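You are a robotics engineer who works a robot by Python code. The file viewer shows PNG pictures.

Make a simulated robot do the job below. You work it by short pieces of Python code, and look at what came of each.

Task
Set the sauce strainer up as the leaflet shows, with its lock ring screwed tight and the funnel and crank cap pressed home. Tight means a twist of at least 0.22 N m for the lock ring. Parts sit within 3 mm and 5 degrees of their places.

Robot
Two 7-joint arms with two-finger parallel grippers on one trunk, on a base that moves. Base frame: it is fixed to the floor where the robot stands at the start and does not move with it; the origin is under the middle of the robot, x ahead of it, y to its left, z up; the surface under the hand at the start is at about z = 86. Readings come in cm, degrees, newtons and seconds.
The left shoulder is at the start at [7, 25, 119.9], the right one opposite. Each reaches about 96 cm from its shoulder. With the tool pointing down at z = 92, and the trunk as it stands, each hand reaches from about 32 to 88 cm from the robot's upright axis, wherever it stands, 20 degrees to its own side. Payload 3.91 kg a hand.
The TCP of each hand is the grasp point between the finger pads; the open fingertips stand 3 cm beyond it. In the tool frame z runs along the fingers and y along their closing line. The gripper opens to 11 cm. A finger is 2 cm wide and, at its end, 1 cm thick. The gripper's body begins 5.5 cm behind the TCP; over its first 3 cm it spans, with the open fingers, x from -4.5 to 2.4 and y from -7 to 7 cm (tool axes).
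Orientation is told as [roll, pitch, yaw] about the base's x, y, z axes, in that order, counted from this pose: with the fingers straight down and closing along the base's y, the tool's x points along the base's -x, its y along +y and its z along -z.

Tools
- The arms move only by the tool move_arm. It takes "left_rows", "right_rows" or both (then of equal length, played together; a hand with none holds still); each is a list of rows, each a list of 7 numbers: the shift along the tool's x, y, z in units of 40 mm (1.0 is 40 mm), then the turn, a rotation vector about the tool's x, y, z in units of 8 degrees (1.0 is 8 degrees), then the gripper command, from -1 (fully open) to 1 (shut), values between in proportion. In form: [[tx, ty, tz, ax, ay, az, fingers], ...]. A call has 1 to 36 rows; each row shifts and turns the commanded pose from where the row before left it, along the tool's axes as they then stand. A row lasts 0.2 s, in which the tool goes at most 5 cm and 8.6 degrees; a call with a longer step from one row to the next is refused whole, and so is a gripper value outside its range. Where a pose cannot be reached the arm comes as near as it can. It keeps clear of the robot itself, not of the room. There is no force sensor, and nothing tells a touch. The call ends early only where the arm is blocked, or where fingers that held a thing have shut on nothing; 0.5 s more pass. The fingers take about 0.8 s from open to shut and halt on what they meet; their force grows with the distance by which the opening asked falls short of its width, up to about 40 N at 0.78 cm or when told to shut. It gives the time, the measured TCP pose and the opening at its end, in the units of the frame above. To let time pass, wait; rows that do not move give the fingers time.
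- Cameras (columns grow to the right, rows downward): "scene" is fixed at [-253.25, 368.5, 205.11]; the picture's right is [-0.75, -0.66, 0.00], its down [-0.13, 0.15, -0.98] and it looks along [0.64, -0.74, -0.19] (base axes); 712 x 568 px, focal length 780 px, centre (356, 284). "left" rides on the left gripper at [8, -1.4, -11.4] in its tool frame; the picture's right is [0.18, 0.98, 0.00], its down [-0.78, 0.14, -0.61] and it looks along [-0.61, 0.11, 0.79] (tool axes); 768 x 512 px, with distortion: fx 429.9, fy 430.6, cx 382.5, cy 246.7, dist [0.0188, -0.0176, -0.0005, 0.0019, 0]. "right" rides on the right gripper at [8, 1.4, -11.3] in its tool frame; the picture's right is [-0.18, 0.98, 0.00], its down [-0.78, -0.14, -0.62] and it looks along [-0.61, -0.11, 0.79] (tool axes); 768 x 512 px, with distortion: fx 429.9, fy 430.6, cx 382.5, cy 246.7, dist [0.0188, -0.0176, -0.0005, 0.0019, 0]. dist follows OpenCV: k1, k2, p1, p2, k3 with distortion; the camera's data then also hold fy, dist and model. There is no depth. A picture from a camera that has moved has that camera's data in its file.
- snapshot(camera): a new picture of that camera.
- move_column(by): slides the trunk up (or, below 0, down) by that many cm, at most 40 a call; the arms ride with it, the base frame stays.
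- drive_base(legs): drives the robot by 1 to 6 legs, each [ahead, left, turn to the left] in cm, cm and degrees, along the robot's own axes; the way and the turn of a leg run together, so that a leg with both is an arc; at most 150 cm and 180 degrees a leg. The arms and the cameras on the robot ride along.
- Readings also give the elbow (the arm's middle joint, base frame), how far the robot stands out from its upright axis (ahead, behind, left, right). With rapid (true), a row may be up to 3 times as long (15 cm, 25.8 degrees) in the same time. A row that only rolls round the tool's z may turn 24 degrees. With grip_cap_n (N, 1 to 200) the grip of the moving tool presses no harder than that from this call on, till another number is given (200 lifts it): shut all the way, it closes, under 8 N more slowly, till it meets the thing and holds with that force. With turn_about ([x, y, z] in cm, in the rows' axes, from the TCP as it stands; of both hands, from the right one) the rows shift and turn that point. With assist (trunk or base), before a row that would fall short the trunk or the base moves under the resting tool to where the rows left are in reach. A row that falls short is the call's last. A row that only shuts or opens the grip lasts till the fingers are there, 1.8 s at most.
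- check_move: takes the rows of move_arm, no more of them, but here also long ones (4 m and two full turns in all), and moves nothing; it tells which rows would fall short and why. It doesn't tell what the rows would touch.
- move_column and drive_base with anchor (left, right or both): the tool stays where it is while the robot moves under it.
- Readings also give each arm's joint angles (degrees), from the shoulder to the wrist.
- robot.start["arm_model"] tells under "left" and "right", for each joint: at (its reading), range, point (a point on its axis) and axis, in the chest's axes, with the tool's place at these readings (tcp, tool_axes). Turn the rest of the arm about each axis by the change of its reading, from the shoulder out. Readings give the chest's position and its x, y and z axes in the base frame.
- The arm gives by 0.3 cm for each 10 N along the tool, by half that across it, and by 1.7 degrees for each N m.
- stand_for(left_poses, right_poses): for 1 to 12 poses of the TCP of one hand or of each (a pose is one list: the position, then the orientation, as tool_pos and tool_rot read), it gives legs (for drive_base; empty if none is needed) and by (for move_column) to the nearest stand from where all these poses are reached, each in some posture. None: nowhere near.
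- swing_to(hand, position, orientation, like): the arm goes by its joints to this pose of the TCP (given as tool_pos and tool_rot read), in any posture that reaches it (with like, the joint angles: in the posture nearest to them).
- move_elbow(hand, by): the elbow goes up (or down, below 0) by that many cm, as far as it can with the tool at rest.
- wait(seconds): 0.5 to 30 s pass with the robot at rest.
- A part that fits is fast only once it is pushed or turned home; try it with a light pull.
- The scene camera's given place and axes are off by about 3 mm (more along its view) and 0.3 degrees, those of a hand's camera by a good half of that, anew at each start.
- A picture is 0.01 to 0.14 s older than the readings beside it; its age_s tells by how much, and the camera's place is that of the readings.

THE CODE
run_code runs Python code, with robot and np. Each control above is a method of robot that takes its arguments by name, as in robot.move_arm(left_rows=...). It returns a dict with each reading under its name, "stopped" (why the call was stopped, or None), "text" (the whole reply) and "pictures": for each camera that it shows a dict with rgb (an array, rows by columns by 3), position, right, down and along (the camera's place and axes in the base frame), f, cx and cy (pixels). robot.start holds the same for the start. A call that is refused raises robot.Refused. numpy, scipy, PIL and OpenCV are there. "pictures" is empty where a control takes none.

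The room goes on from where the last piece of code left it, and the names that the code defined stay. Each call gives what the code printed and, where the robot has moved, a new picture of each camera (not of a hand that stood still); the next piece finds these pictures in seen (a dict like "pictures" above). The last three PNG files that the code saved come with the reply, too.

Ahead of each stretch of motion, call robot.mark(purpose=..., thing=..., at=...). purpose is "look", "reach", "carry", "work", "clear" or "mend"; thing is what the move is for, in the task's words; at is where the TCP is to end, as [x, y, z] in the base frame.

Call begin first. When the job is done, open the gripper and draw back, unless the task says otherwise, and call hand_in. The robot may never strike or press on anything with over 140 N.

Request:
begin()

```text
The code runs in /workdir/runs/start0.
time: 0.0
left_tool_pos: [47.82, 15.07, 128.57]
left_tool_rot: [0.0, 0.0, 0.1]
left_opening: 11.0
left_joint angles: [108.7, 36.0, -69.4, 105.1, -65.1, 115.2, -102.4]
left_elbow: [38.43, 46.99, 131.11]
right_tool_pos: [49.04, -34.99, 129.53]
right_tool_rot: [0.0, 0.2, 0.1]
right_opening: 10.98
right_joint angles: [-15.2, 134.3, 32.6, 102.1, 133.6, -90.3, 31.1]
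right_elbow: [16.09, -52.87, 147.12]
trunk travel left (down, up): [-63.4, 30.6]
robot x, y, heading: [-0.01, 0.03, 0.1]
stands out: [54.4, 29.0, 54.8, 61.7]
chest position: [0.4, -0.01, 119.78]
chest axes: [[1.0, 0.0, -0.0033], [0.0, 1.0, 0.0005], [0.0033, -0.0005, 1.0]]
at 0 s; pictures: scene, right, left
```

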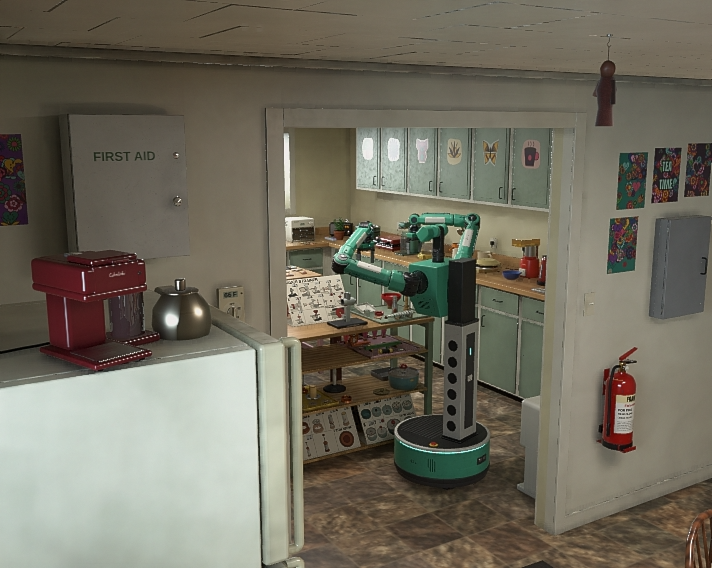

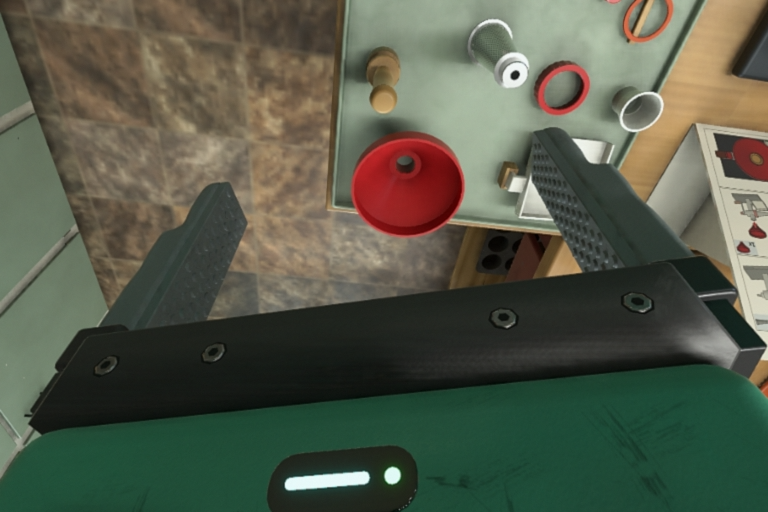

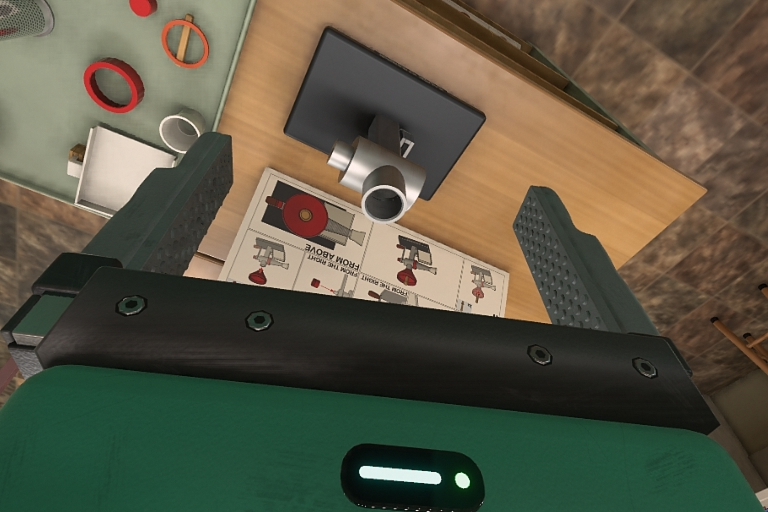

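```python
from PIL import Image
import cv2, json
S=robot.start
print(S.keys())
print(S['arm_model'])
for k,p in S['pictures'].items():
    print(k,{a:(b if a!='rgb' else b.shape) for a,b in p.items()})
def crop(p,box,s,name,rot=0):
    im=Image.fromarray(p['rgb'] if isinstance(p,dict) else p).crop(box)
    im=im.resize((int(im.width*s),int(im.height*s)),Image.LANCZOS)
    if rot: im=im.rotate(rot,expand=True)
    im.save(name)
P0=S['pictures']
crop(P0['scene'],(270,230,450,370),6,'a.png')
crop(P0['left'],(200,20,540,330),4,'b.png',180)
crop(P0['right'],(320,0,768,280),3,'c.png',180)
```

```text
dict_keys(['stopped', 'text', 'time', 'left_tool_pos', 'left_tool_rot', 'left_opening', 'left_joint angles', 'left_elbow', 'right_tool_pos', 'right_tool_rot', 'right_opening', 'right_joint angles', 'right_elbow', 'trunk travel left (down, up)', 'robot x, y, heading', 'stands out', 'chest position', 'chest axes', 'pictures', 'arm_model'])
{'left': {'at': [108.74, 36.03, -69.36, 105.09, -65.07, 115.15, -102.41], 'range': [[-66.0, 170.0], [-23.0, 147.0], [-147.0, 147.0], [2.0, 144.0], [-164.0, 164.0], [-115.0, 115.0], [-172.0, 172.0]], 'point': [[6.6, 17.5, 0.05], [6.6, 25.06, 0.04], [15.78, 32.12, 3.19], [38.02, 47.08, 11.55], [41.99, 37.36, 17.37], [46.85, 15.13, 28.1], [46.89, 15.13, 22.6]], 'axis': [[0.0, -1.0, 0.0005], [-0.3244, 0.0005, 0.9459], [-0.765, -0.5884, -0.262], [0.4997, -0.2855, -0.8178], [-0.1932, 0.8836, -0.4265], [0.9763, 0.2162, 0.0057], [-0.0059, 0.0004, 1.0]], 'slides': [False, False, False, False, False, False, False], 'tcp': [46.97, 15.13, 9.1], 'tool_axes': [[-1.0, -0.0014, -0.0059], [-0.0014, 1.0, -0.0004], [0.0059, -0.0004, -1.0]]}, 'right': {'at': [-15.17, 134.26, 32.57, 102.12, 133.61, -90.29, 31.15], 'range': [[-66.0, 170.0], [-23.0, 147.0], [-147.0, 147.0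], [2.0, 144.0], [-164.0, 164.0], [-115.0, 115.0], [-172.0, 172.0]], 'point': [[6.6, -17.38, 0.06], [6.6, -24.94, 0.07], [8.77, -33.53, 8.16], [15.65, -52.82, 27.36], [26.51, -47.93, 28.85], [48.04, -34.91, 29.09], [48.07, -34.91, 23.59]], 'axis': [[0.0, -1.0, 0.0005], [-0.966, 0.0001, 0.2585], [0.1804, -0.7159, 0.6745], [-0.3641, 0.5885, 0.7219], [0.8555, 0.5177, 0.0095], [0.5177, -0.8556, 0.0031], [0.0054, -0.0003, -1.0]], 'slides': [False, False, False, False, False, False, False], 'tcp': [48.14, -34.91, 10.09], 'tool_axes': [[-1.0, -0.0005, -0.0054], [-0.0005, 1.0, -0.0003], [0.0054, -0.0003, -1.0]]}}
scene {'position': array([-253.25,  368.5 ,  205.11]), 'right': array([-0.7549, -0.6558,  0.    ]), 'down': array([-0.127 ,  0.1462, -0.9811]), 'along': array([ 0.6434, -0.7406, -0.1937]), 'f': 780.3, 'cx': 356.0, 'cy': 284.0, 'age_s': 0.108, 'rgb': (568, 712, 3)}
right {'position': array([ 41.05, -33.62, 141.04]), 'right': array([0.1778, 0.9841, 0.0013]), 'down': array([ 0.7758, -0.141 ,  0.6151]), 'along': array([ 0.6055, -0.1084, -0.7885]), 'f': 429.9, 'cx': 382.5, 'cy': 246.7, 'fy': 430.6, 'dist': array([ 0.0188, -0.0176, -0.0005,  0.0019,  0.    ]), 'model': 'radial', 'age_s': 0.026, 'rgb': (512, 768, 3)}
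left {'position': array([ 39.76,  13.6 , 139.98]), 'right': array([-1.812e-01,  9.834e-01,  3.000e-04]), 'down': array([0.7752, 0.1426, 0.6155]), 'along': array([ 0.6053,  0.1117, -0.7882]), 'f': 429.9, 'cx': 382.5, 'cy': 246.7, 'fy': 430.6, 'dist': array([ 0.0188, -0.0176, -0.0005,  0.0019,  0.    ]), 'model': 'radial', 'age_s': 0.024, 'rgb': (512, 768, 3)}
at 0 s; pictures: a.png, b.png, c.png
```

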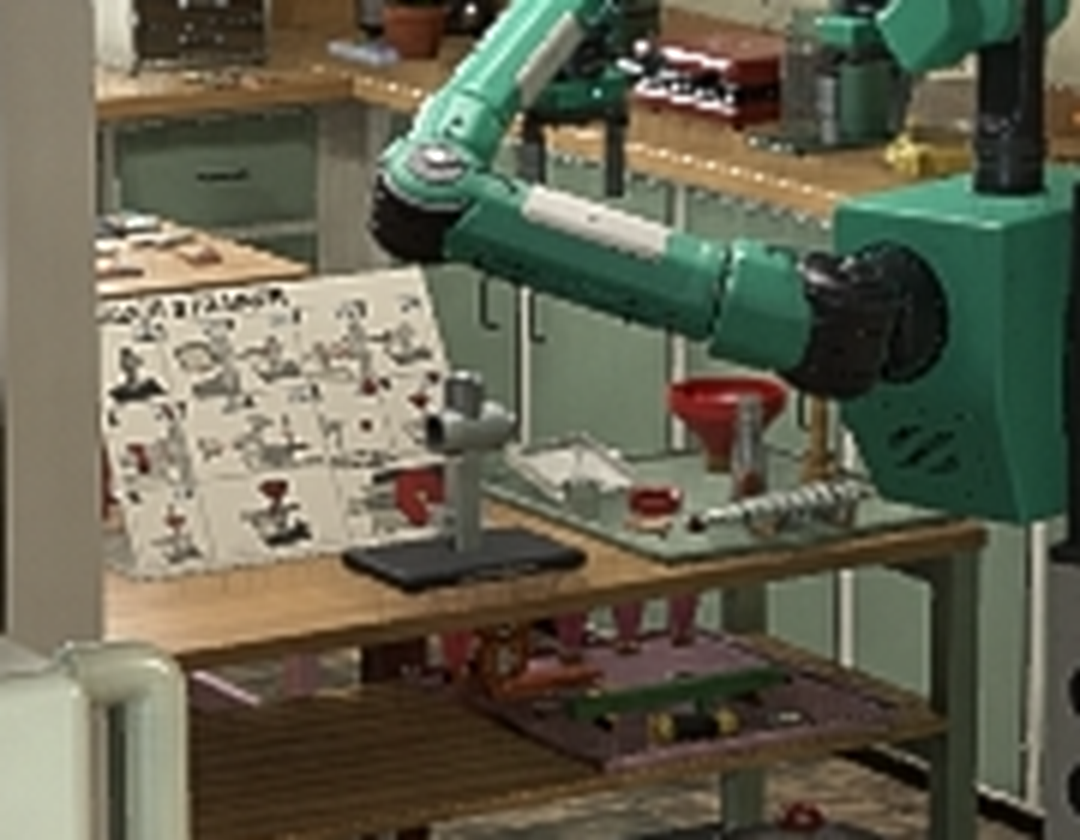

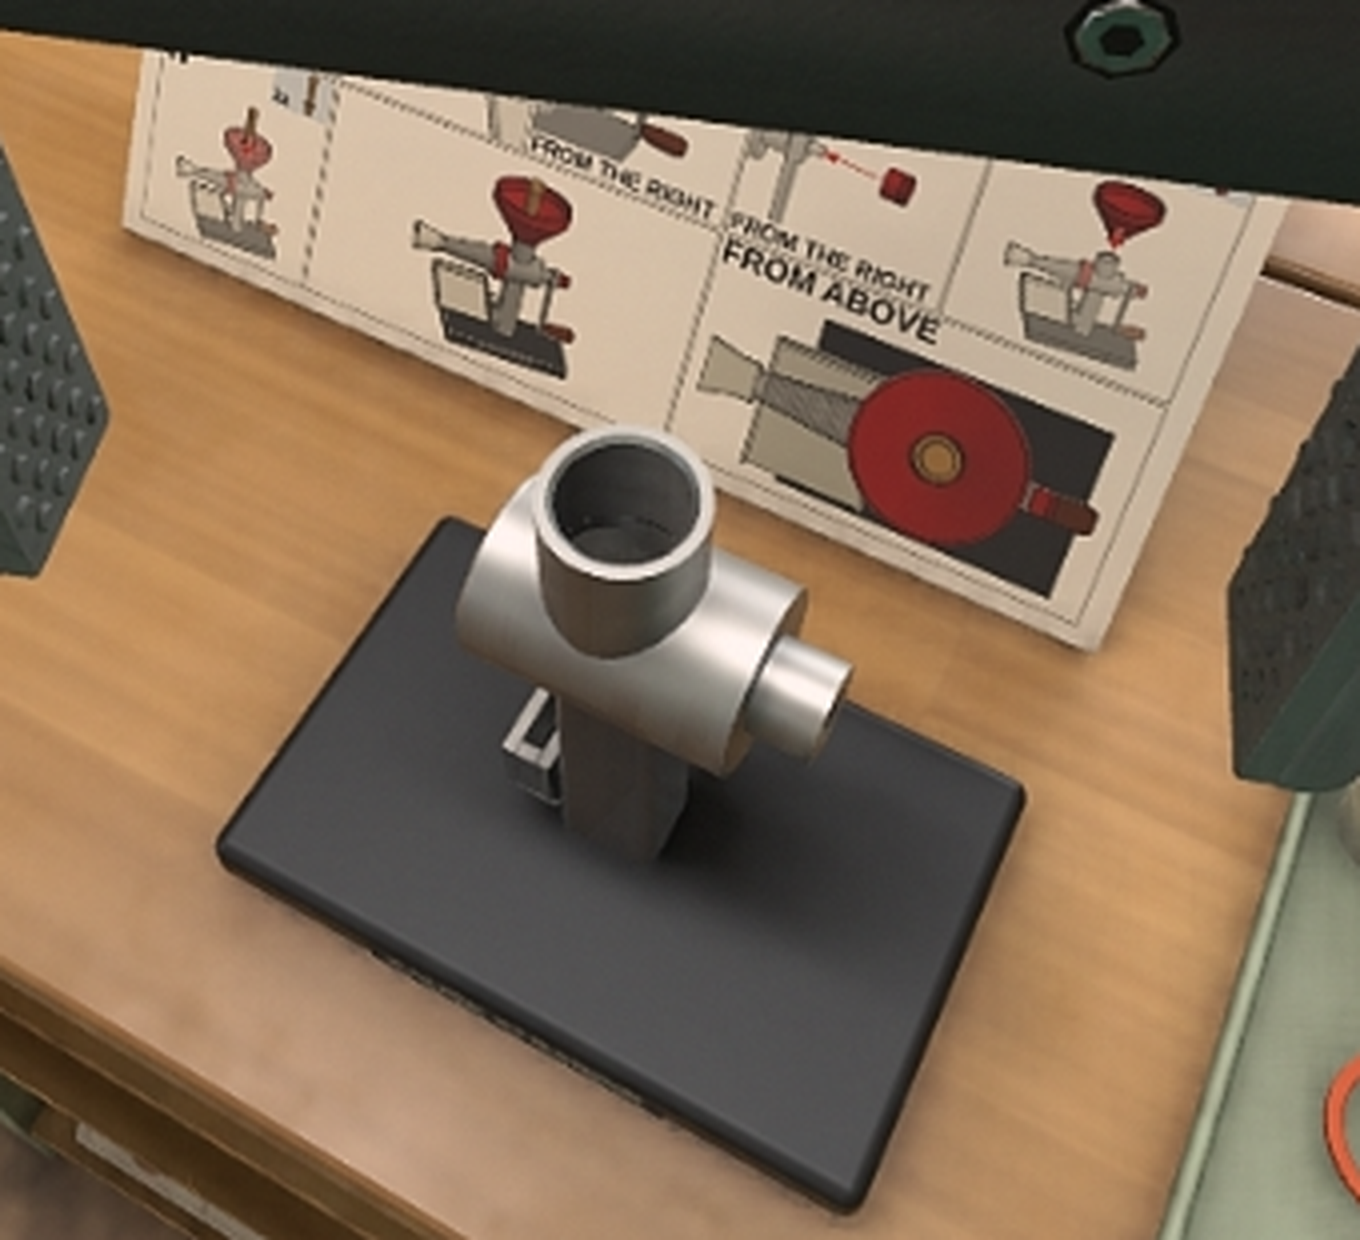

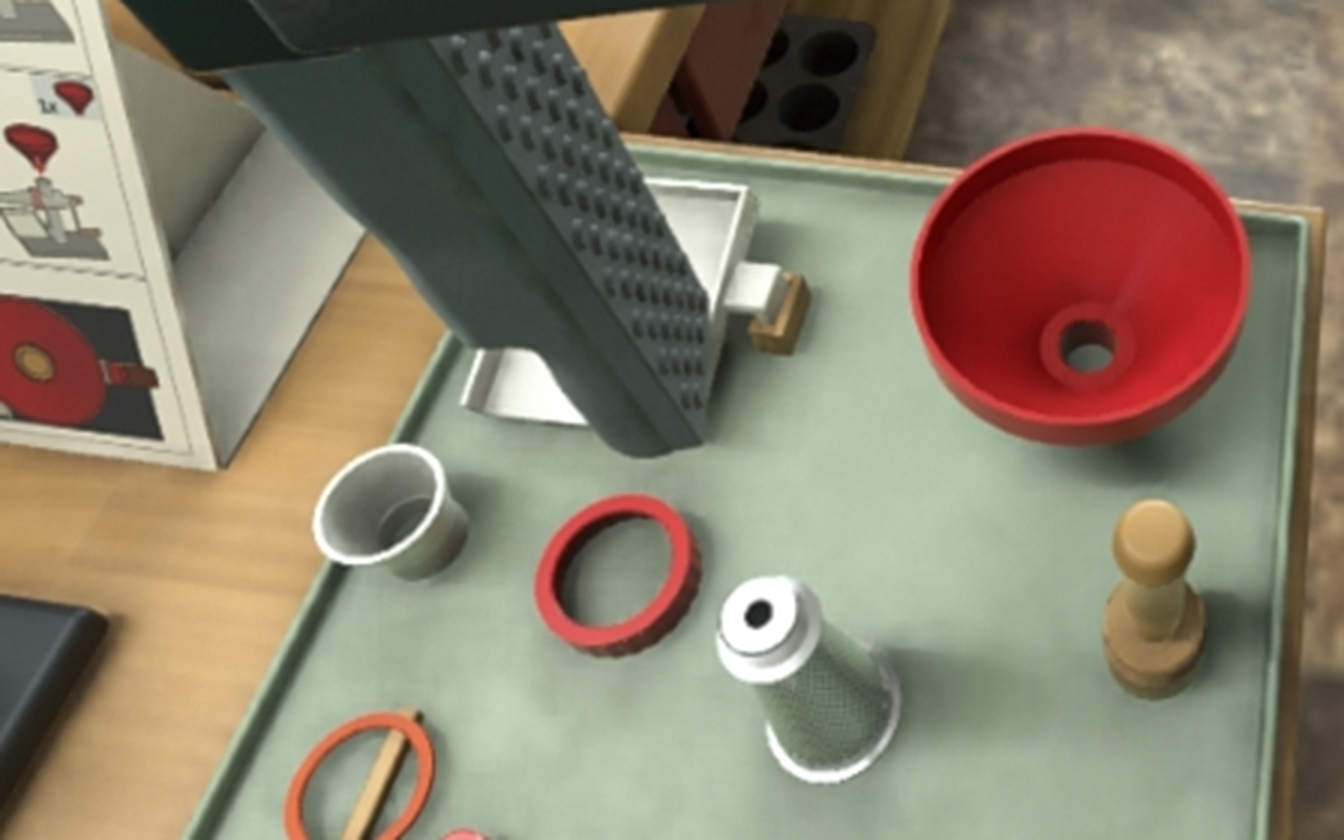

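```python
from scipy.spatial.transform import Rotation as Rot, Slerp
from scipy.optimize import least_squares
np.set_printoptions(precision=3,suppress=True,linewidth=160)
R0=np.diag([-1.,1,-1])
def rpy2R(r): return Rot.from_euler('xyz',r,degrees=True).as_matrix()@R0
def R2rpy(R): return Rot.from_matrix(R@R0.T).as_euler('xyz',degrees=True)
def unit(v): v=np.array(v,float); return v/np.linalg.norm(v)
def camR(p): return np.array([p['right'],p['down'],p['along']],float)
def camK(p): return np.array([[p['f'],0,p['cx']],[0,p.get('fy',p['f']),p['cy']],[0,0,1.]])
def proj(p,X):
    X=np.atleast_2d(np.array(X,float)); c=(X-p['position'])@camR(p).T
    x=c[:,0]/c[:,2]; y=c[:,1]/c[:,2]
    if 'dist' in p:
        k1,k2,p1,p2,k3=p['dist']; r2=np.minimum(x*x+y*y,2.0); d=1+k1*r2+k2*r2*r2
        x,y=x*d+2*p1*x*y+p2*(r2+2*x*x), y*d+p1*(r2+2*y*y)+2*p2*x*y
    o=np.stack([p['f']*x+p['cx'],p.get('fy',p['f'])*y+p['cy']],1)
    o[c[:,2]<=0]=-1e4
    return o
def ray(p,uv):
    n=cv2.undistortPoints(np.array([[uv]],float),camK(p),np.array(p.get('dist',np.zeros(5)),float))[0,0]
    return unit(camR(p).T@np.array([n[0],n[1],1]))
def onz(p,uv,z):
    d=ray(p,uv); return p['position']+d*(z-p['position'][2])/d[2]
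def onplane(p,uv,P,n):
    d=ray(p,uv); return p['position']+d*np.dot(np.array(P)-p['position'],n)/np.dot(d,n)
def tri(obs):
    A=np.zeros((3,3));b=np.zeros(3)
    for p,uv in obs:
        d=ray(p,uv);M=np.eye(3)-np.outer(d,d);A+=M;b+=M@p['position']
    X=np.linalg.solve(A,b)
    return X,[ (proj(p,X)[0]-uv).round(1) for p,uv in obs]
def rect(p,O,U,V,w,h,s):
    uu,vv=np.meshgrid(np.arange(int(w*s))/s,np.arange(int(h*s))/s)
    X=np.array(O)+uu.reshape(-1,1)*np.array(U)+vv.reshape(-1,1)*np.array(V)
    q=proj(p,X).reshape(uu.shape+(2,)).astype(np.float32)
    return cv2.remap(p['rgb'],q[...,0],q[...,1],cv2.INTER_CUBIC)
def topview(p,z,x0,x1,y0,y1,s,name,step=5):
    im=rect(p,[x1,y1,z],[0,-1,0],[-1,0,0],y1-y0,x1-x0,s).copy()
    ov=im.copy()
    for x in np.arange(np.ceil(x0/step)*step,x1,step):
        r=int((x1-x)*s); cv2.line(ov,(0,r),(im.shape[1],r),(0,255,255),1); cv2.putText(im,'%g'%x,(2,r-2),0,.45,(255,255,0),1);cv2.putText(ov,'%g'%x,(2,r-2),0,.45,(255,255,0),1)
    for y in np.arange(np.ceil(y0/step)*step,y1,step):
        c=int((y1-y)*s); cv2.line(ov,(c,0),(c,im.shape[0]),(0,255,255),1); cv2.putText(im,'%g'%y,(c+2,12),0,.45,(255,255,0),1);cv2.putText(ov,'%g'%y,(c+2,12),0,.45,(255,255,0),1)
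    Image.fromarray(cv2.addWeighted(im,.75,ov,.25,0)).save(name)
topview(P0['left'],86,40,100,-55,65,11,'a.png')
topview(P0['right'],86,40,100,-55,65,11,'b.png')
print(tri([(P0['left'],(114,84)),(P0['right'],(563,87))]))
print(tri([(P0['left'],(185,43)),(P0['right'],(648,16))]))
print(tri([(P0['left'],(267,167)),(P0['right'],(696,124))]))
print(tri([(P0['left'],(179,133)),(P0['right'],(641,112))]))
```

```text
(array([ 61.759, -14.971,  87.514]), [array([0.1, 0.5]), array([-0.1, -0.5])])
(array([55.565, -6.241, 87.35 ]), [array([0. , 0.3]), array([-0. , -0.3])])
(array([70.28 ,  2.946, 86.263]), [array([-0.1,  0.7]), array([-0.1, -0.7])])
(array([65.204, -6.734, 90.567]), [array([-0.,  1.]), array([-0.1, -1. ])])
at 0 s; pictures: a.png, b.png
```

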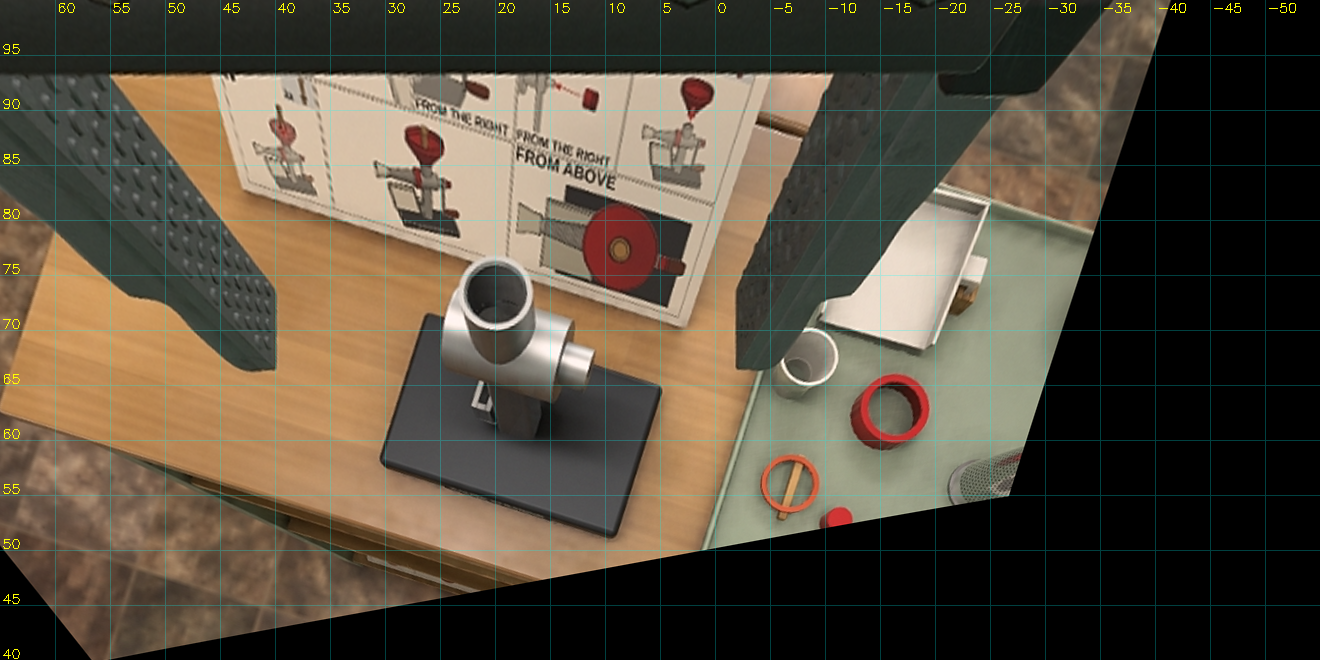

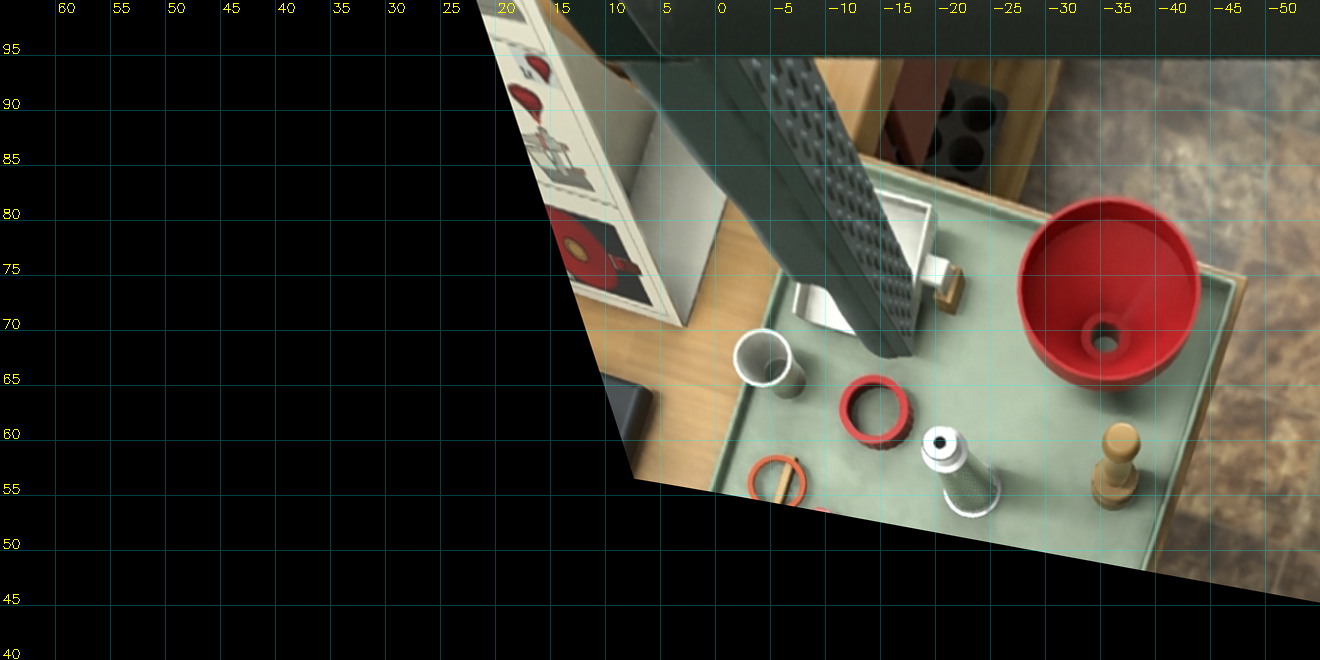

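```python
LB_r=onz(P0['left'],(267,167),86.2); LB_l=onz(P0['left'],(509.3,273.3),86.2)
ul=unit(LB_l-LB_r); print(LB_r,LB_l,np.linalg.norm(LB_l-LB_r),ul)
LT_r=onplane(P0['scene'],(340,274.5),LB_r,ul); print(LT_r,np.linalg.norm(LT_r-LB_r))
q=onplane(P0['right'],(734,262),LB_r,ul); print(q,unit(q-LB_r),unit(LT_r-LB_r))
vl=unit(q-LB_r)
# camera mounts
ST={}
def upd(r):
    for h in('left','right'):
        if h+'_tool_pos' in r:
            ST[h]=dict(p=np.array(r[h+'_tool_pos'],float),R=rpy2R(r[h+'_tool_rot']),o=r[h+'_opening'],q=np.array(r[h+'_joint angles']))
    ST['r']=r
upd(S)
MT={}
for h in('left','right'):
    p=P0[h]; MT[h]=(ST[h]['R'].T@(p['position']-ST[h]['p']), camR(p)@ST[h]['R']); print(MT[h])
def vcam(h,P,R):
    c=dict(P0[h]); c['position']=np.array(P)+R@MT[h][0]; M=MT[h][1]@R.T
    c['right'],c['down'],c['along']=M; return c
def preview(h,P,R,polys,name):
    c=vcam(h,P,R); im=(P0[h]['rgb']*0.6).astype(np.uint8).copy()
    for pl in polys:
        q=proj(c,pl); cv2.polylines(im,[q.astype(np.int32)],True,(255,255,0),1)
    Image.fromarray(im).save(name)
def lp(a,b): return LB_r+ul*a+vl*b
leaf=[np.array([lp(0,0),lp(42,0),lp(42,29.7),lp(0,29.7)]),np.array([lp(0,9.5),lp(42,9.5),lp(42,18.5),lp(0,18.5)]),np.array([[61,16,108],[61,20,108],[61,20,88],[61,16,88]])]
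RL=rpy2R([0,-52,-28]); C=np.array([55,29,123.]); PL=C-RL@MT['left'][0]; print(PL)
preview('left',PL,RL,leaf,'a.png')
tray=[np.array([[86,-10,86],[74.5,-47,86],[36,-35,86],[47.5,2,86]])]
RR=rpy2R([0,10,-8]); C=np.array([44,-18,132.]); PR=C-RR@MT['right'][0]; print(PR)
preview('right',PR,RR,tray,'b.png')
```

```text
[70.206  2.939 86.2  ] [82.762 42.967 86.2  ] 41.95045113483037 [0.299 0.954 0.   ]
[ 81.031  -0.456 113.113] 29.206387282473266
[ 79.343   0.073 103.317] [ 0.466 -0.146  0.873] [ 0.371 -0.116  0.921]
(array([  8.063,  -1.456, -11.41 ]), array([[ 0.179,  0.984, -0.   ],
       [-0.775,  0.141, -0.616],
       [-0.605,  0.111,  0.788]]))
(array([  8.028,   1.384, -11.482]), array([[-0.18 ,  0.984, -0.002],
       [-0.773, -0.142, -0.618],
       [-0.608, -0.109,  0.786]]))
[ 68.005  23.734 122.329]
[ 49.662 -20.193 119.298]
at 0 s; pictures: a.png, b.png
```

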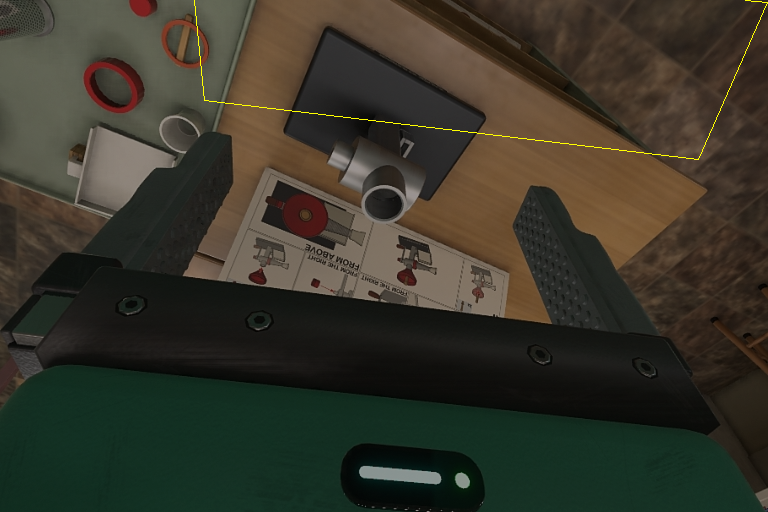

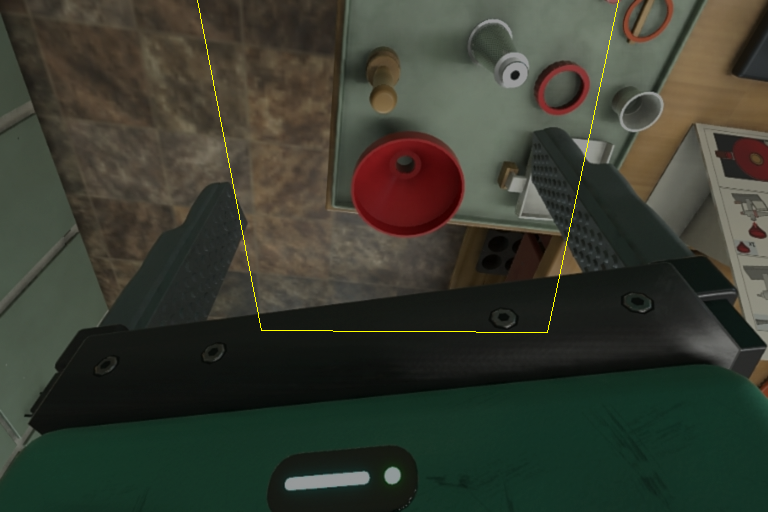

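```python
def g_of(o): return float(np.clip(1-2*o/11.0,-1,1))
CMD={h:dict(p=ST[h]['p'].copy(),R=ST[h]['R'].copy(),g=-1.0) for h in('left','right')}
def path(h,wps,v=4.0,w=7.5,start=None):
    """wps: list of (pos,R,grip[,v[,w]]) -> list of dense poses"""
    s=start or dict(p=ST[h]['p'],R=ST[h]['R'],g=CMD[h]['g'])
    p,R,g=s['p'],s['R'],s['g']; out=[]
    for wp in wps:
        p2=p if wp[0] is None else np.array(wp[0],float); R2=R if wp[1] is None else wp[1]; g2=g if (len(wp)<3 or wp[2] is None) else wp[2]
        vv=wp[3] if len(wp)>3 else v; ww=wp[4] if len(wp)>4 else w
        rv=Rot.from_matrix(R.T@R2).as_rotvec()
        n=int(max(1,np.ceil(np.linalg.norm(p2-p)/vv-1e-6),np.ceil(np.degrees(np.linalg.norm(rv))/ww-1e-6)))
        for i in range(1,n+1):
            t=i/n; out.append((p+(p2-p)*t,R@Rot.from_rotvec(rv*t).as_matrix(),g+(g2-g)*t))
        p,R,g=p2,R2,g2
    return out
def torows(h,poses,start=None):
    s=start or ST[h]; p,R=s['p'],s['R']; rows=[]
    for p2,R2,g in poses:
        t=R.T@(p2-p)/4.0; a=np.degrees(Rot.from_matrix(R.T@R2).as_rotvec())/8.0
        rows.append([float(x) for x in list(t)+list(a)+[np.clip(g,-1,1)]]); p,R=p2,R2
    return rows
def show(r):
    print('t',r.get('time'),'stopped:',r.get('stopped'))
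    for h in('left','right'):
        if h+'_tool_pos' in r: print(' ',h,r[h+'_tool_pos'],r[h+'_tool_rot'],'open',r[h+'_opening'],'q',r[h+'_joint angles'],'elb',r[h+'_elbow'])
    print('  base',r.get('robot x, y, heading'),'chest',r.get('chest position'))
RL=rpy2R([0,-27,-24]); C=np.array([53,30,126.]); PL=C-RL@MT['left'][0]; print(PL)
preview('left',PL,RL,leaf,'a.png')
RR=rpy2R([0,14,-8]); C=np.array([43,-18,132.]); PR=C-RR@MT['right'][0]; print(PR)
preview('right',PR,RR,tray,'b.png')
print(robot.check_move(left_rows=torows('left',path('left',[(PL,RL)])))['text'])
print(robot.check_move(right_rows=torows('right',path('right',[(PR,RR)])))['text'])
print([a for a in dir(robot) if not a.startswith('_')])
```

```text
[ 64.887  26.301 119.494]
[ 47.77  -20.068 118.917]
every row is in reach
every row is in reach
['Refused', 'start']
at 0 s; pictures: scene, a.png, b.png
```

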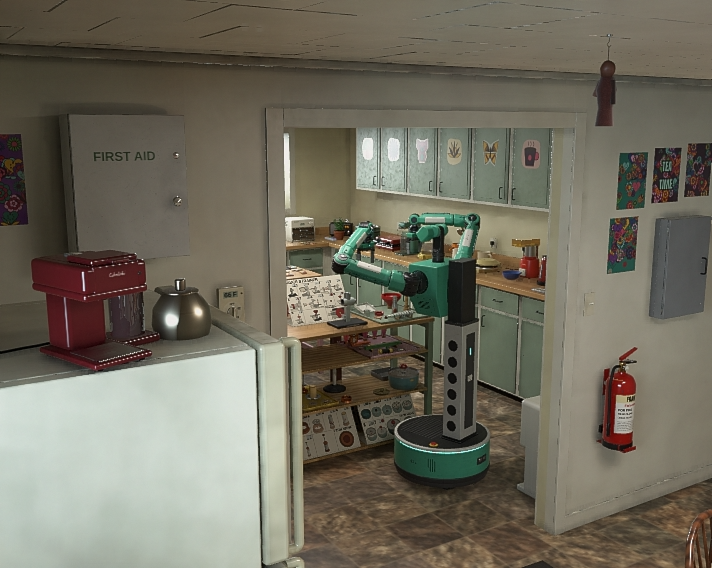

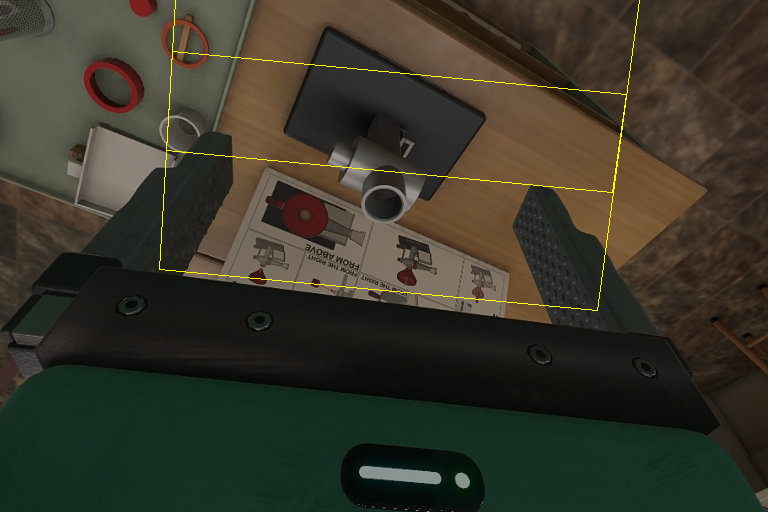

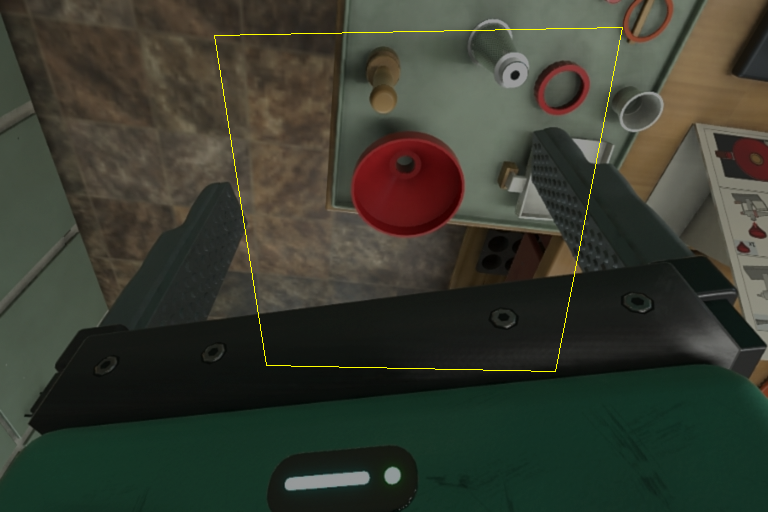

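```python
PICS=[]
def go(L=None,R=None,check=False,**kw):
    pl={}
    for h,w in(('left',L),('right',R)):
        if w is not None: pl[h]=path(h,w)
    n=max(len(x) for x in pl.values())
    for h in pl: pl[h]+= [pl[h][-1]]*(n-len(pl[h]))
    rows={h:torows(h,pl[h]) for h in pl}
    if check:
        if n>36:
            idx=np.unique(np.linspace(0,n-1,36).round().astype(int)); rows={h:torows(h,[pl[h][i] for i in idx]) for h in pl}
        t=robot.check_move(**{h+'_rows':rows[h] for h in pl})['text']; print(n,'rows:',t); return t
    for i in range(0,n,36):
        r=robot.move_arm(**{h+'_rows':torows(h,pl[h][i:i+36]) for h in pl},**kw); upd(r)
        for h in pl:
            e=pl[h][min(i+35,n-1)]; CMD[h]=dict(p=e[0],R=e[1],g=e[2])
        if r['stopped']: break
    show(r)
    for h in pl:
        print('  err',h,ST[h]['p']-CMD[h]['p'],np.degrees(Rot.from_matrix(ST[h]['R']@CMD[h]['R'].T).as_rotvec()))
    return r
def snap(c):
    r=robot.snapshot(camera=c); return r['pictures'][c]
RL=rpy2R([0,-32,-28]); C=np.array([52,31,126.5]); PL=C-RL@MT['left'][0]
RR=rpy2R([0,11,-8]); C=np.array([42,-18,132.]); PR=C-RR@MT['right'][0]
robot.mark(purpose='look',thing='leaflet and parts',at=list(map(float,PL)))
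r=go(L=[(PL,RL,None,3,5)],R=[(PR,RR,None,2.3,5)])
print(r['text'])
P1=r['pictures']; print(P1.keys())
Image.fromarray(rect(P1['left'],lp(43,31),-ul,-vl,44,32,32)).save('a.png')
topview(P1['right'],86.4,33,88,-50,8,18,'b.png')
```

```text
t 3.0 stopped: None
  left [63.82, 26.09, 121.21] [0.2, -31.9, -27.9] open 11.0 q [100.4, 54.7, -76.7, 103.3, -91.1, 80.0, -157.8] elb [31.29, 56.45, 124.84]
  right [47.24, -20.25, 119.28] [0.2, 10.8, -8.2] open 10.98 q [-41.1, 138.5, 56.6, 110.5, 133.2, -86.3, 62.8] elb [28.28, -50.1, 142.49]
  base [-0.01, 0.03, 0.1] chest [0.4, 0.08, 119.63]
  err left [-0.239 -0.147  0.114] [0.197 0.009 0.206]
  err right [-0.201 -0.088  0.083] [ 0.166 -0.226 -0.238]
time: 3.0
left_tool_pos: [63.82, 26.09, 121.21]
left_tool_rot: [0.2, -31.9, -27.9]
left_opening: 11.0
left_joint angles: [100.4, 54.7, -76.7, 103.3, -91.1, 80.0, -157.8]
left_elbow: [31.29, 56.45, 124.84]
right_tool_pos: [47.24, -20.25, 119.28]
right_tool_rot: [0.2, 10.8, -8.2]
right_opening: 10.98
right_joint angles: [-41.1, 138.5, 56.6, 110.5, 133.2, -86.3, 62.8]
right_elbow: [28.28, -50.1, 142.49]
left joints allow a turn about the tool's z of: [10.0, -330.0]
right joints allow a turn about the tool's z of: [120.0, -240.0]
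trunk travel left (down, up): [-63.4, 30.6]
robot x, y, heading: [-0.01, 0.03, 0.1]
stands out: [69.0, 29.0, 64.5, 58.5]
chest position: [0.4, 0.08, 119.63]
chest axes: [[1.0, 0.0, -0.0035], [0.0, 1.0, -0.0002], [0.0035, 0.0002, 1.0]]
dict_keys([])
Traceback (most recent call last):
  File "code5", line 31, in <module>
    Image.fromarray(rect(P1['left'],lp(43,31),-ul,-vl,44,32,32)).save('a.png')
                         ~~^^^^^^^^
KeyError: 'left'
at 3 s; pictures: scene, right, left
```

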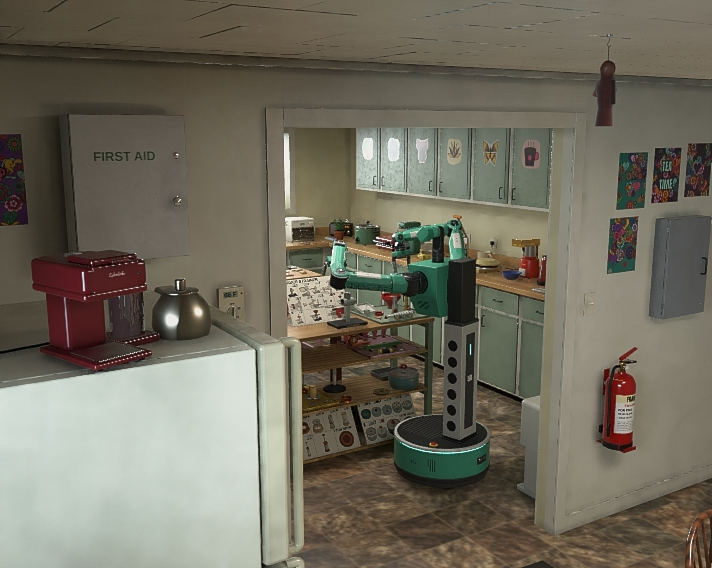

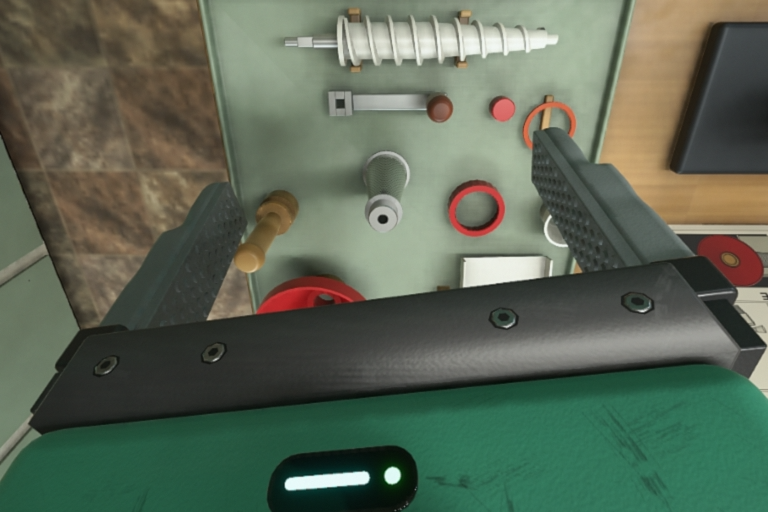

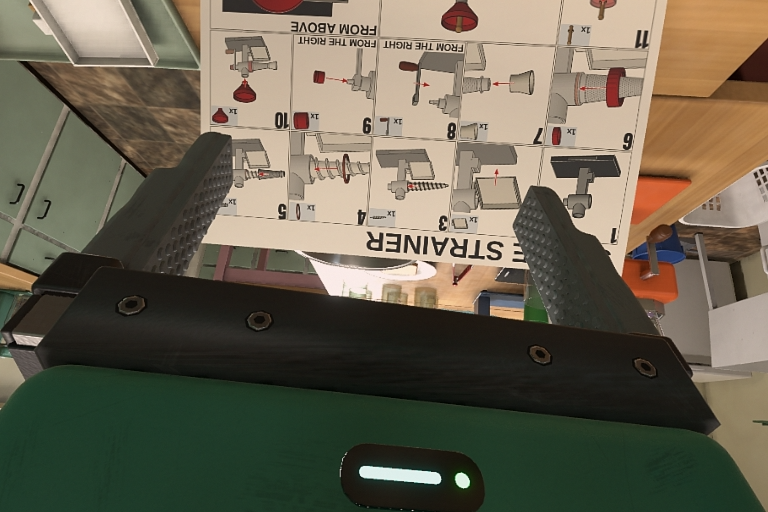

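```python
def snapn(c,n=4):
    ps=[snap(c) for i in range(n)]; p=dict(ps[-1]); p['rgb']=np.mean([x['rgb'].astype(float) for x in ps],0).round().astype(np.uint8); return p
P1={'left':snapn('left',6),'right':snapn('right',6)}
Image.fromarray(rect(P1['left'],lp(43,26),-ul,-vl,26,19,55)).save('a.png')
Image.fromarray(rect(P1['left'],lp(26,26),-ul,-vl,26,19,55)).save('b.png')
topview(P1['right'],86.4,33,78,-45,8,24,'c.png')
print(robot.snapshot(camera='scene')['text'])
```

```text
taken
at 3 s; pictures: a.png, b.png, c.png
```

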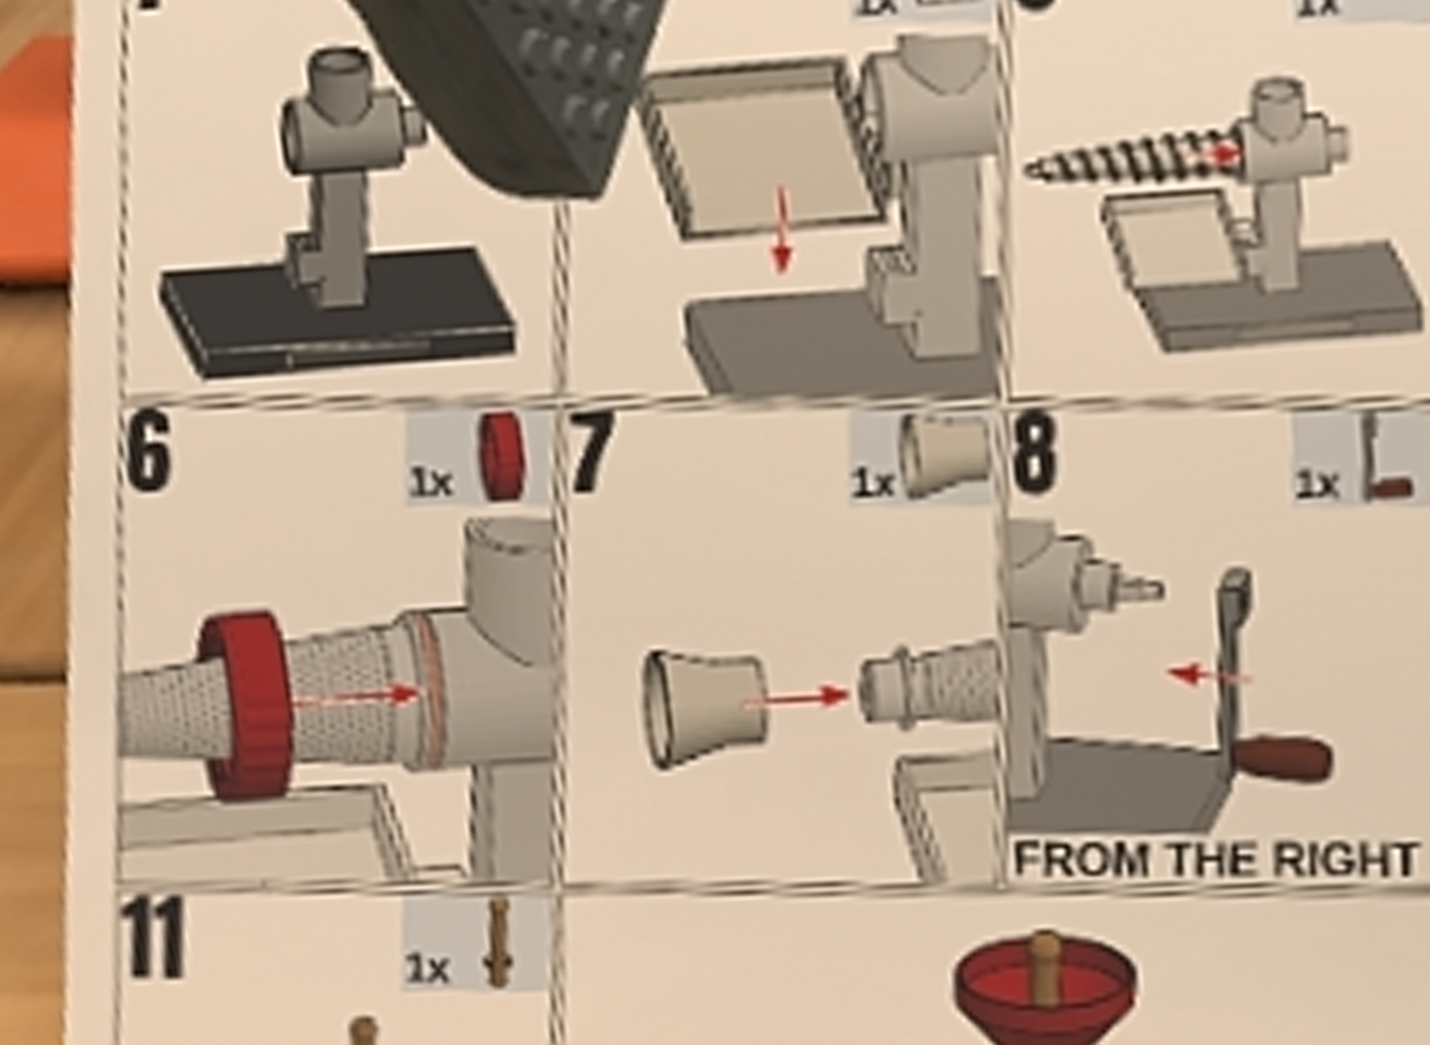

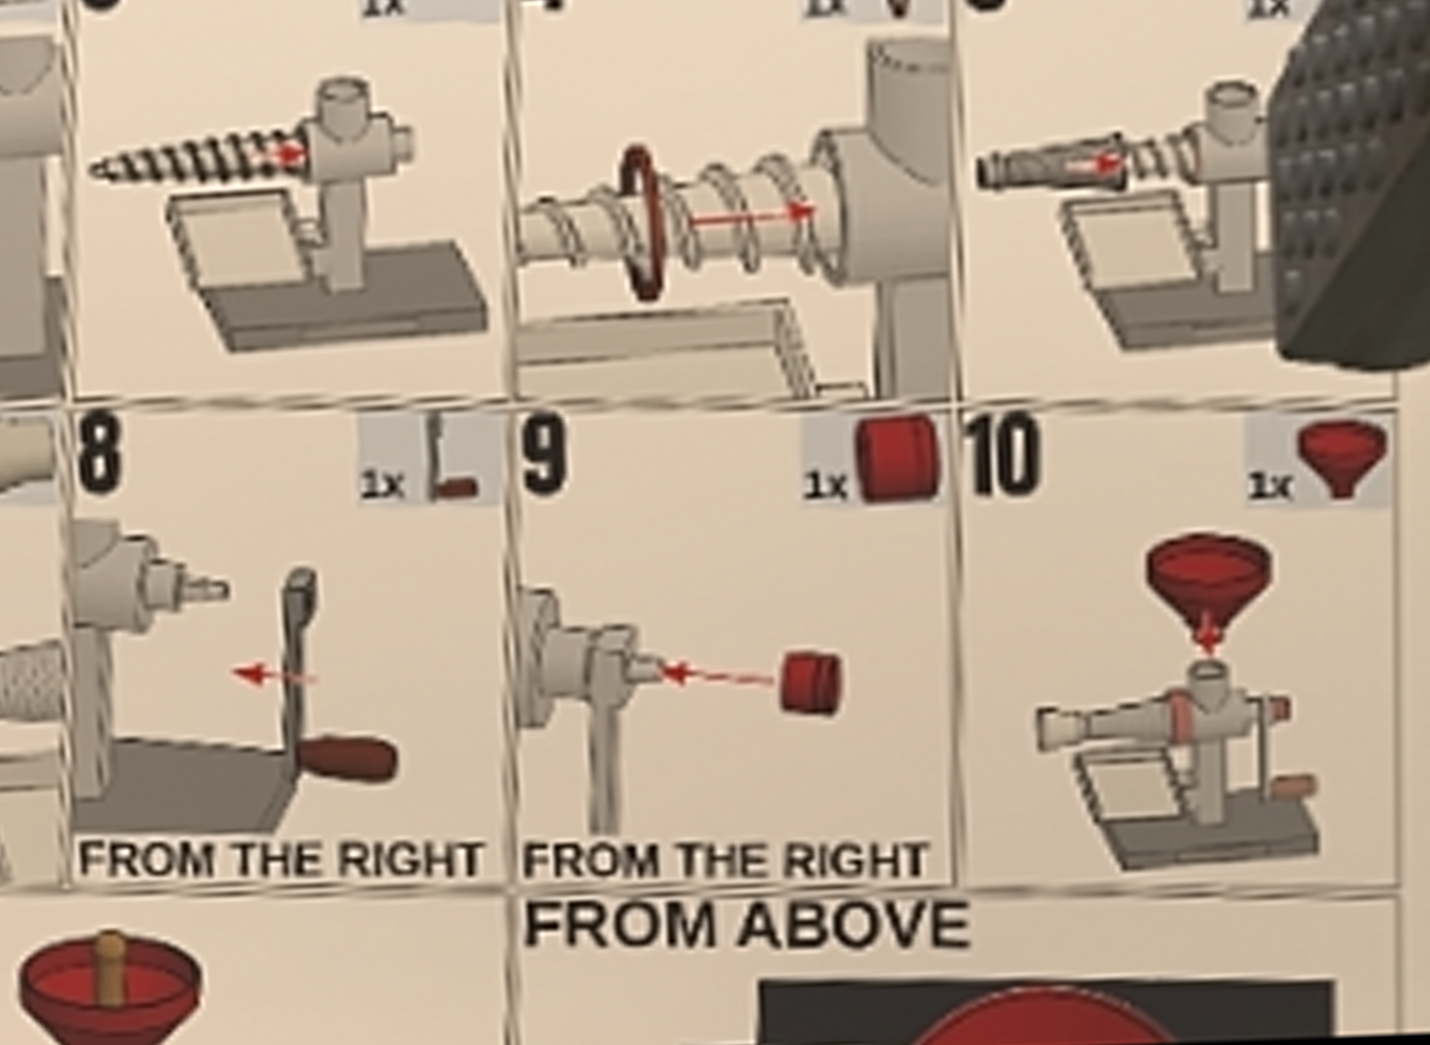

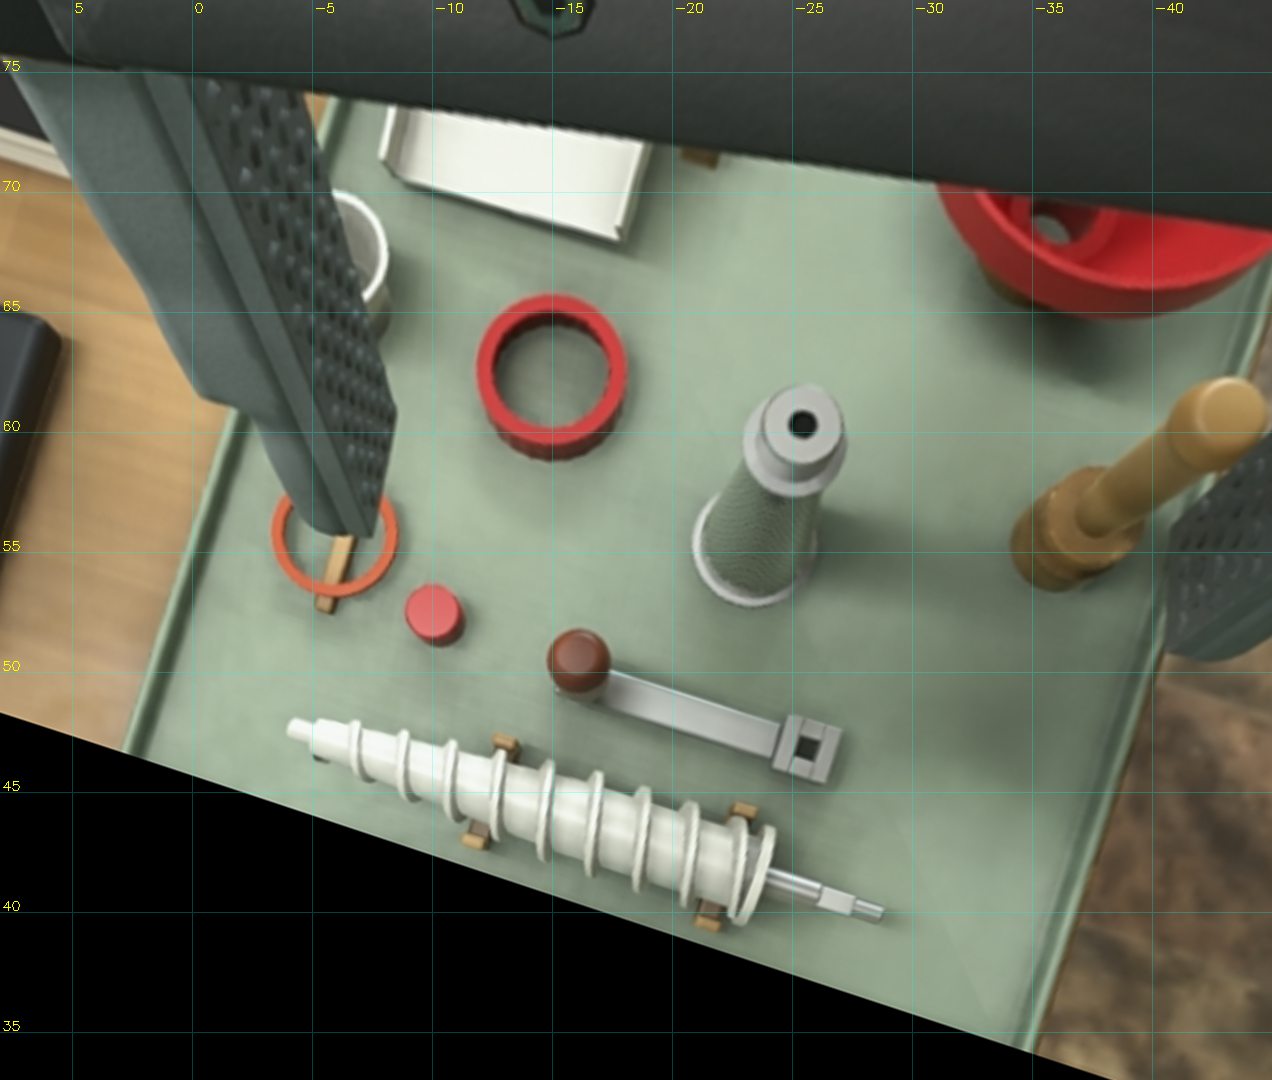

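```python
for h in('left','right'):
    p=P1[h]; print(h,ST[h]['R'].T@(p['position']-ST[h]['p']),MT[h][0],np.degrees(Rot.from_matrix((camR(p)@ST[h]['R']).T@MT[h][1]).as_rotvec()))
    print([snap(h)['position'] for i in range(2)], seen[h]['position'] if h in seen else None)
print(robot.snapshot(camera='left').keys())
def zoom(p,box,s,name,pts=None,lines=None,step=10):
    x0,y0,x1,y1=box
    M=np.array([[s,0,-x0*s],[0,s,-y0*s]],float)
    im=cv2.warpAffine(p['rgb'],M,(int((x1-x0)*s),int((y1-y0)*s)),flags=cv2.INTER_CUBIC)
    for x in range(int(np.ceil(x0/step)*step),x1,step):
        c=int((x-x0)*s); cv2.line(im,(c,0),(c,8),(255,255,0),1); cv2.putText(im,str(x),(c+2,20),0,.4,(255,255,0),1)
        for y in range(int(np.ceil(y0/step)*step),y1,step): cv2.circle(im,(c,int((y-y0)*s)),1,(0,255,255),-1)
    for y in range(int(np.ceil(y0/step)*step),y1,step):
        r=int((y-y0)*s); cv2.line(im,(0,r),(8,r),(255,255,0),1); cv2.putText(im,str(y),(10,r+4),0,.4,(255,255,0),1)
    cols=[(0,255,0),(255,0,255),(0,128,255),(255,255,0),(0,255,255)]
    for i,pl in enumerate(lines or []):
        q=(proj(p,pl)-[x0,y0])*s; cv2.polylines(im,[(q*16).astype(np.int32)],False,cols[i%5],1,cv2.LINE_AA,4)
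    if pts is not None:
        for q in (proj(p,pts)-[x0,y0])*s: cv2.drawMarker(im,(int(round(q[0])),int(round(q[1]))),(0,255,0),cv2.MARKER_CROSS,12,1)
    Image.fromarray(im).save(name)
zoom(P0['left'],(315,105,440,235),9,'a.png')
zoom(P0['right'],(485,125,630,235),9,'b.png')
zoom(P0['left'],(55,100,215,225),8,'c.png')
```

```text
left [  7.883  -1.43  -11.52 ] [  8.063  -1.456 -11.41 ] [ 0.16  -0.039  0.078]
[array([ 51.84,  30.77, 126.82]), array([ 51.84,  30.77, 126.82])] [ 51.84  30.77 126.82]
right [  8.005   1.672 -11.478] [  8.028   1.384 -11.482] [ 0.227  0.226 -0.234]
[array([ 41.82, -17.82, 132.06]), array([ 41.82, -17.82, 132.06])] [ 41.82 -17.82 132.06]
dict_keys(['stopped', 'text', 'taken', 'pictures'])
at 3 s; pictures: a.png, b.png, c.png
```

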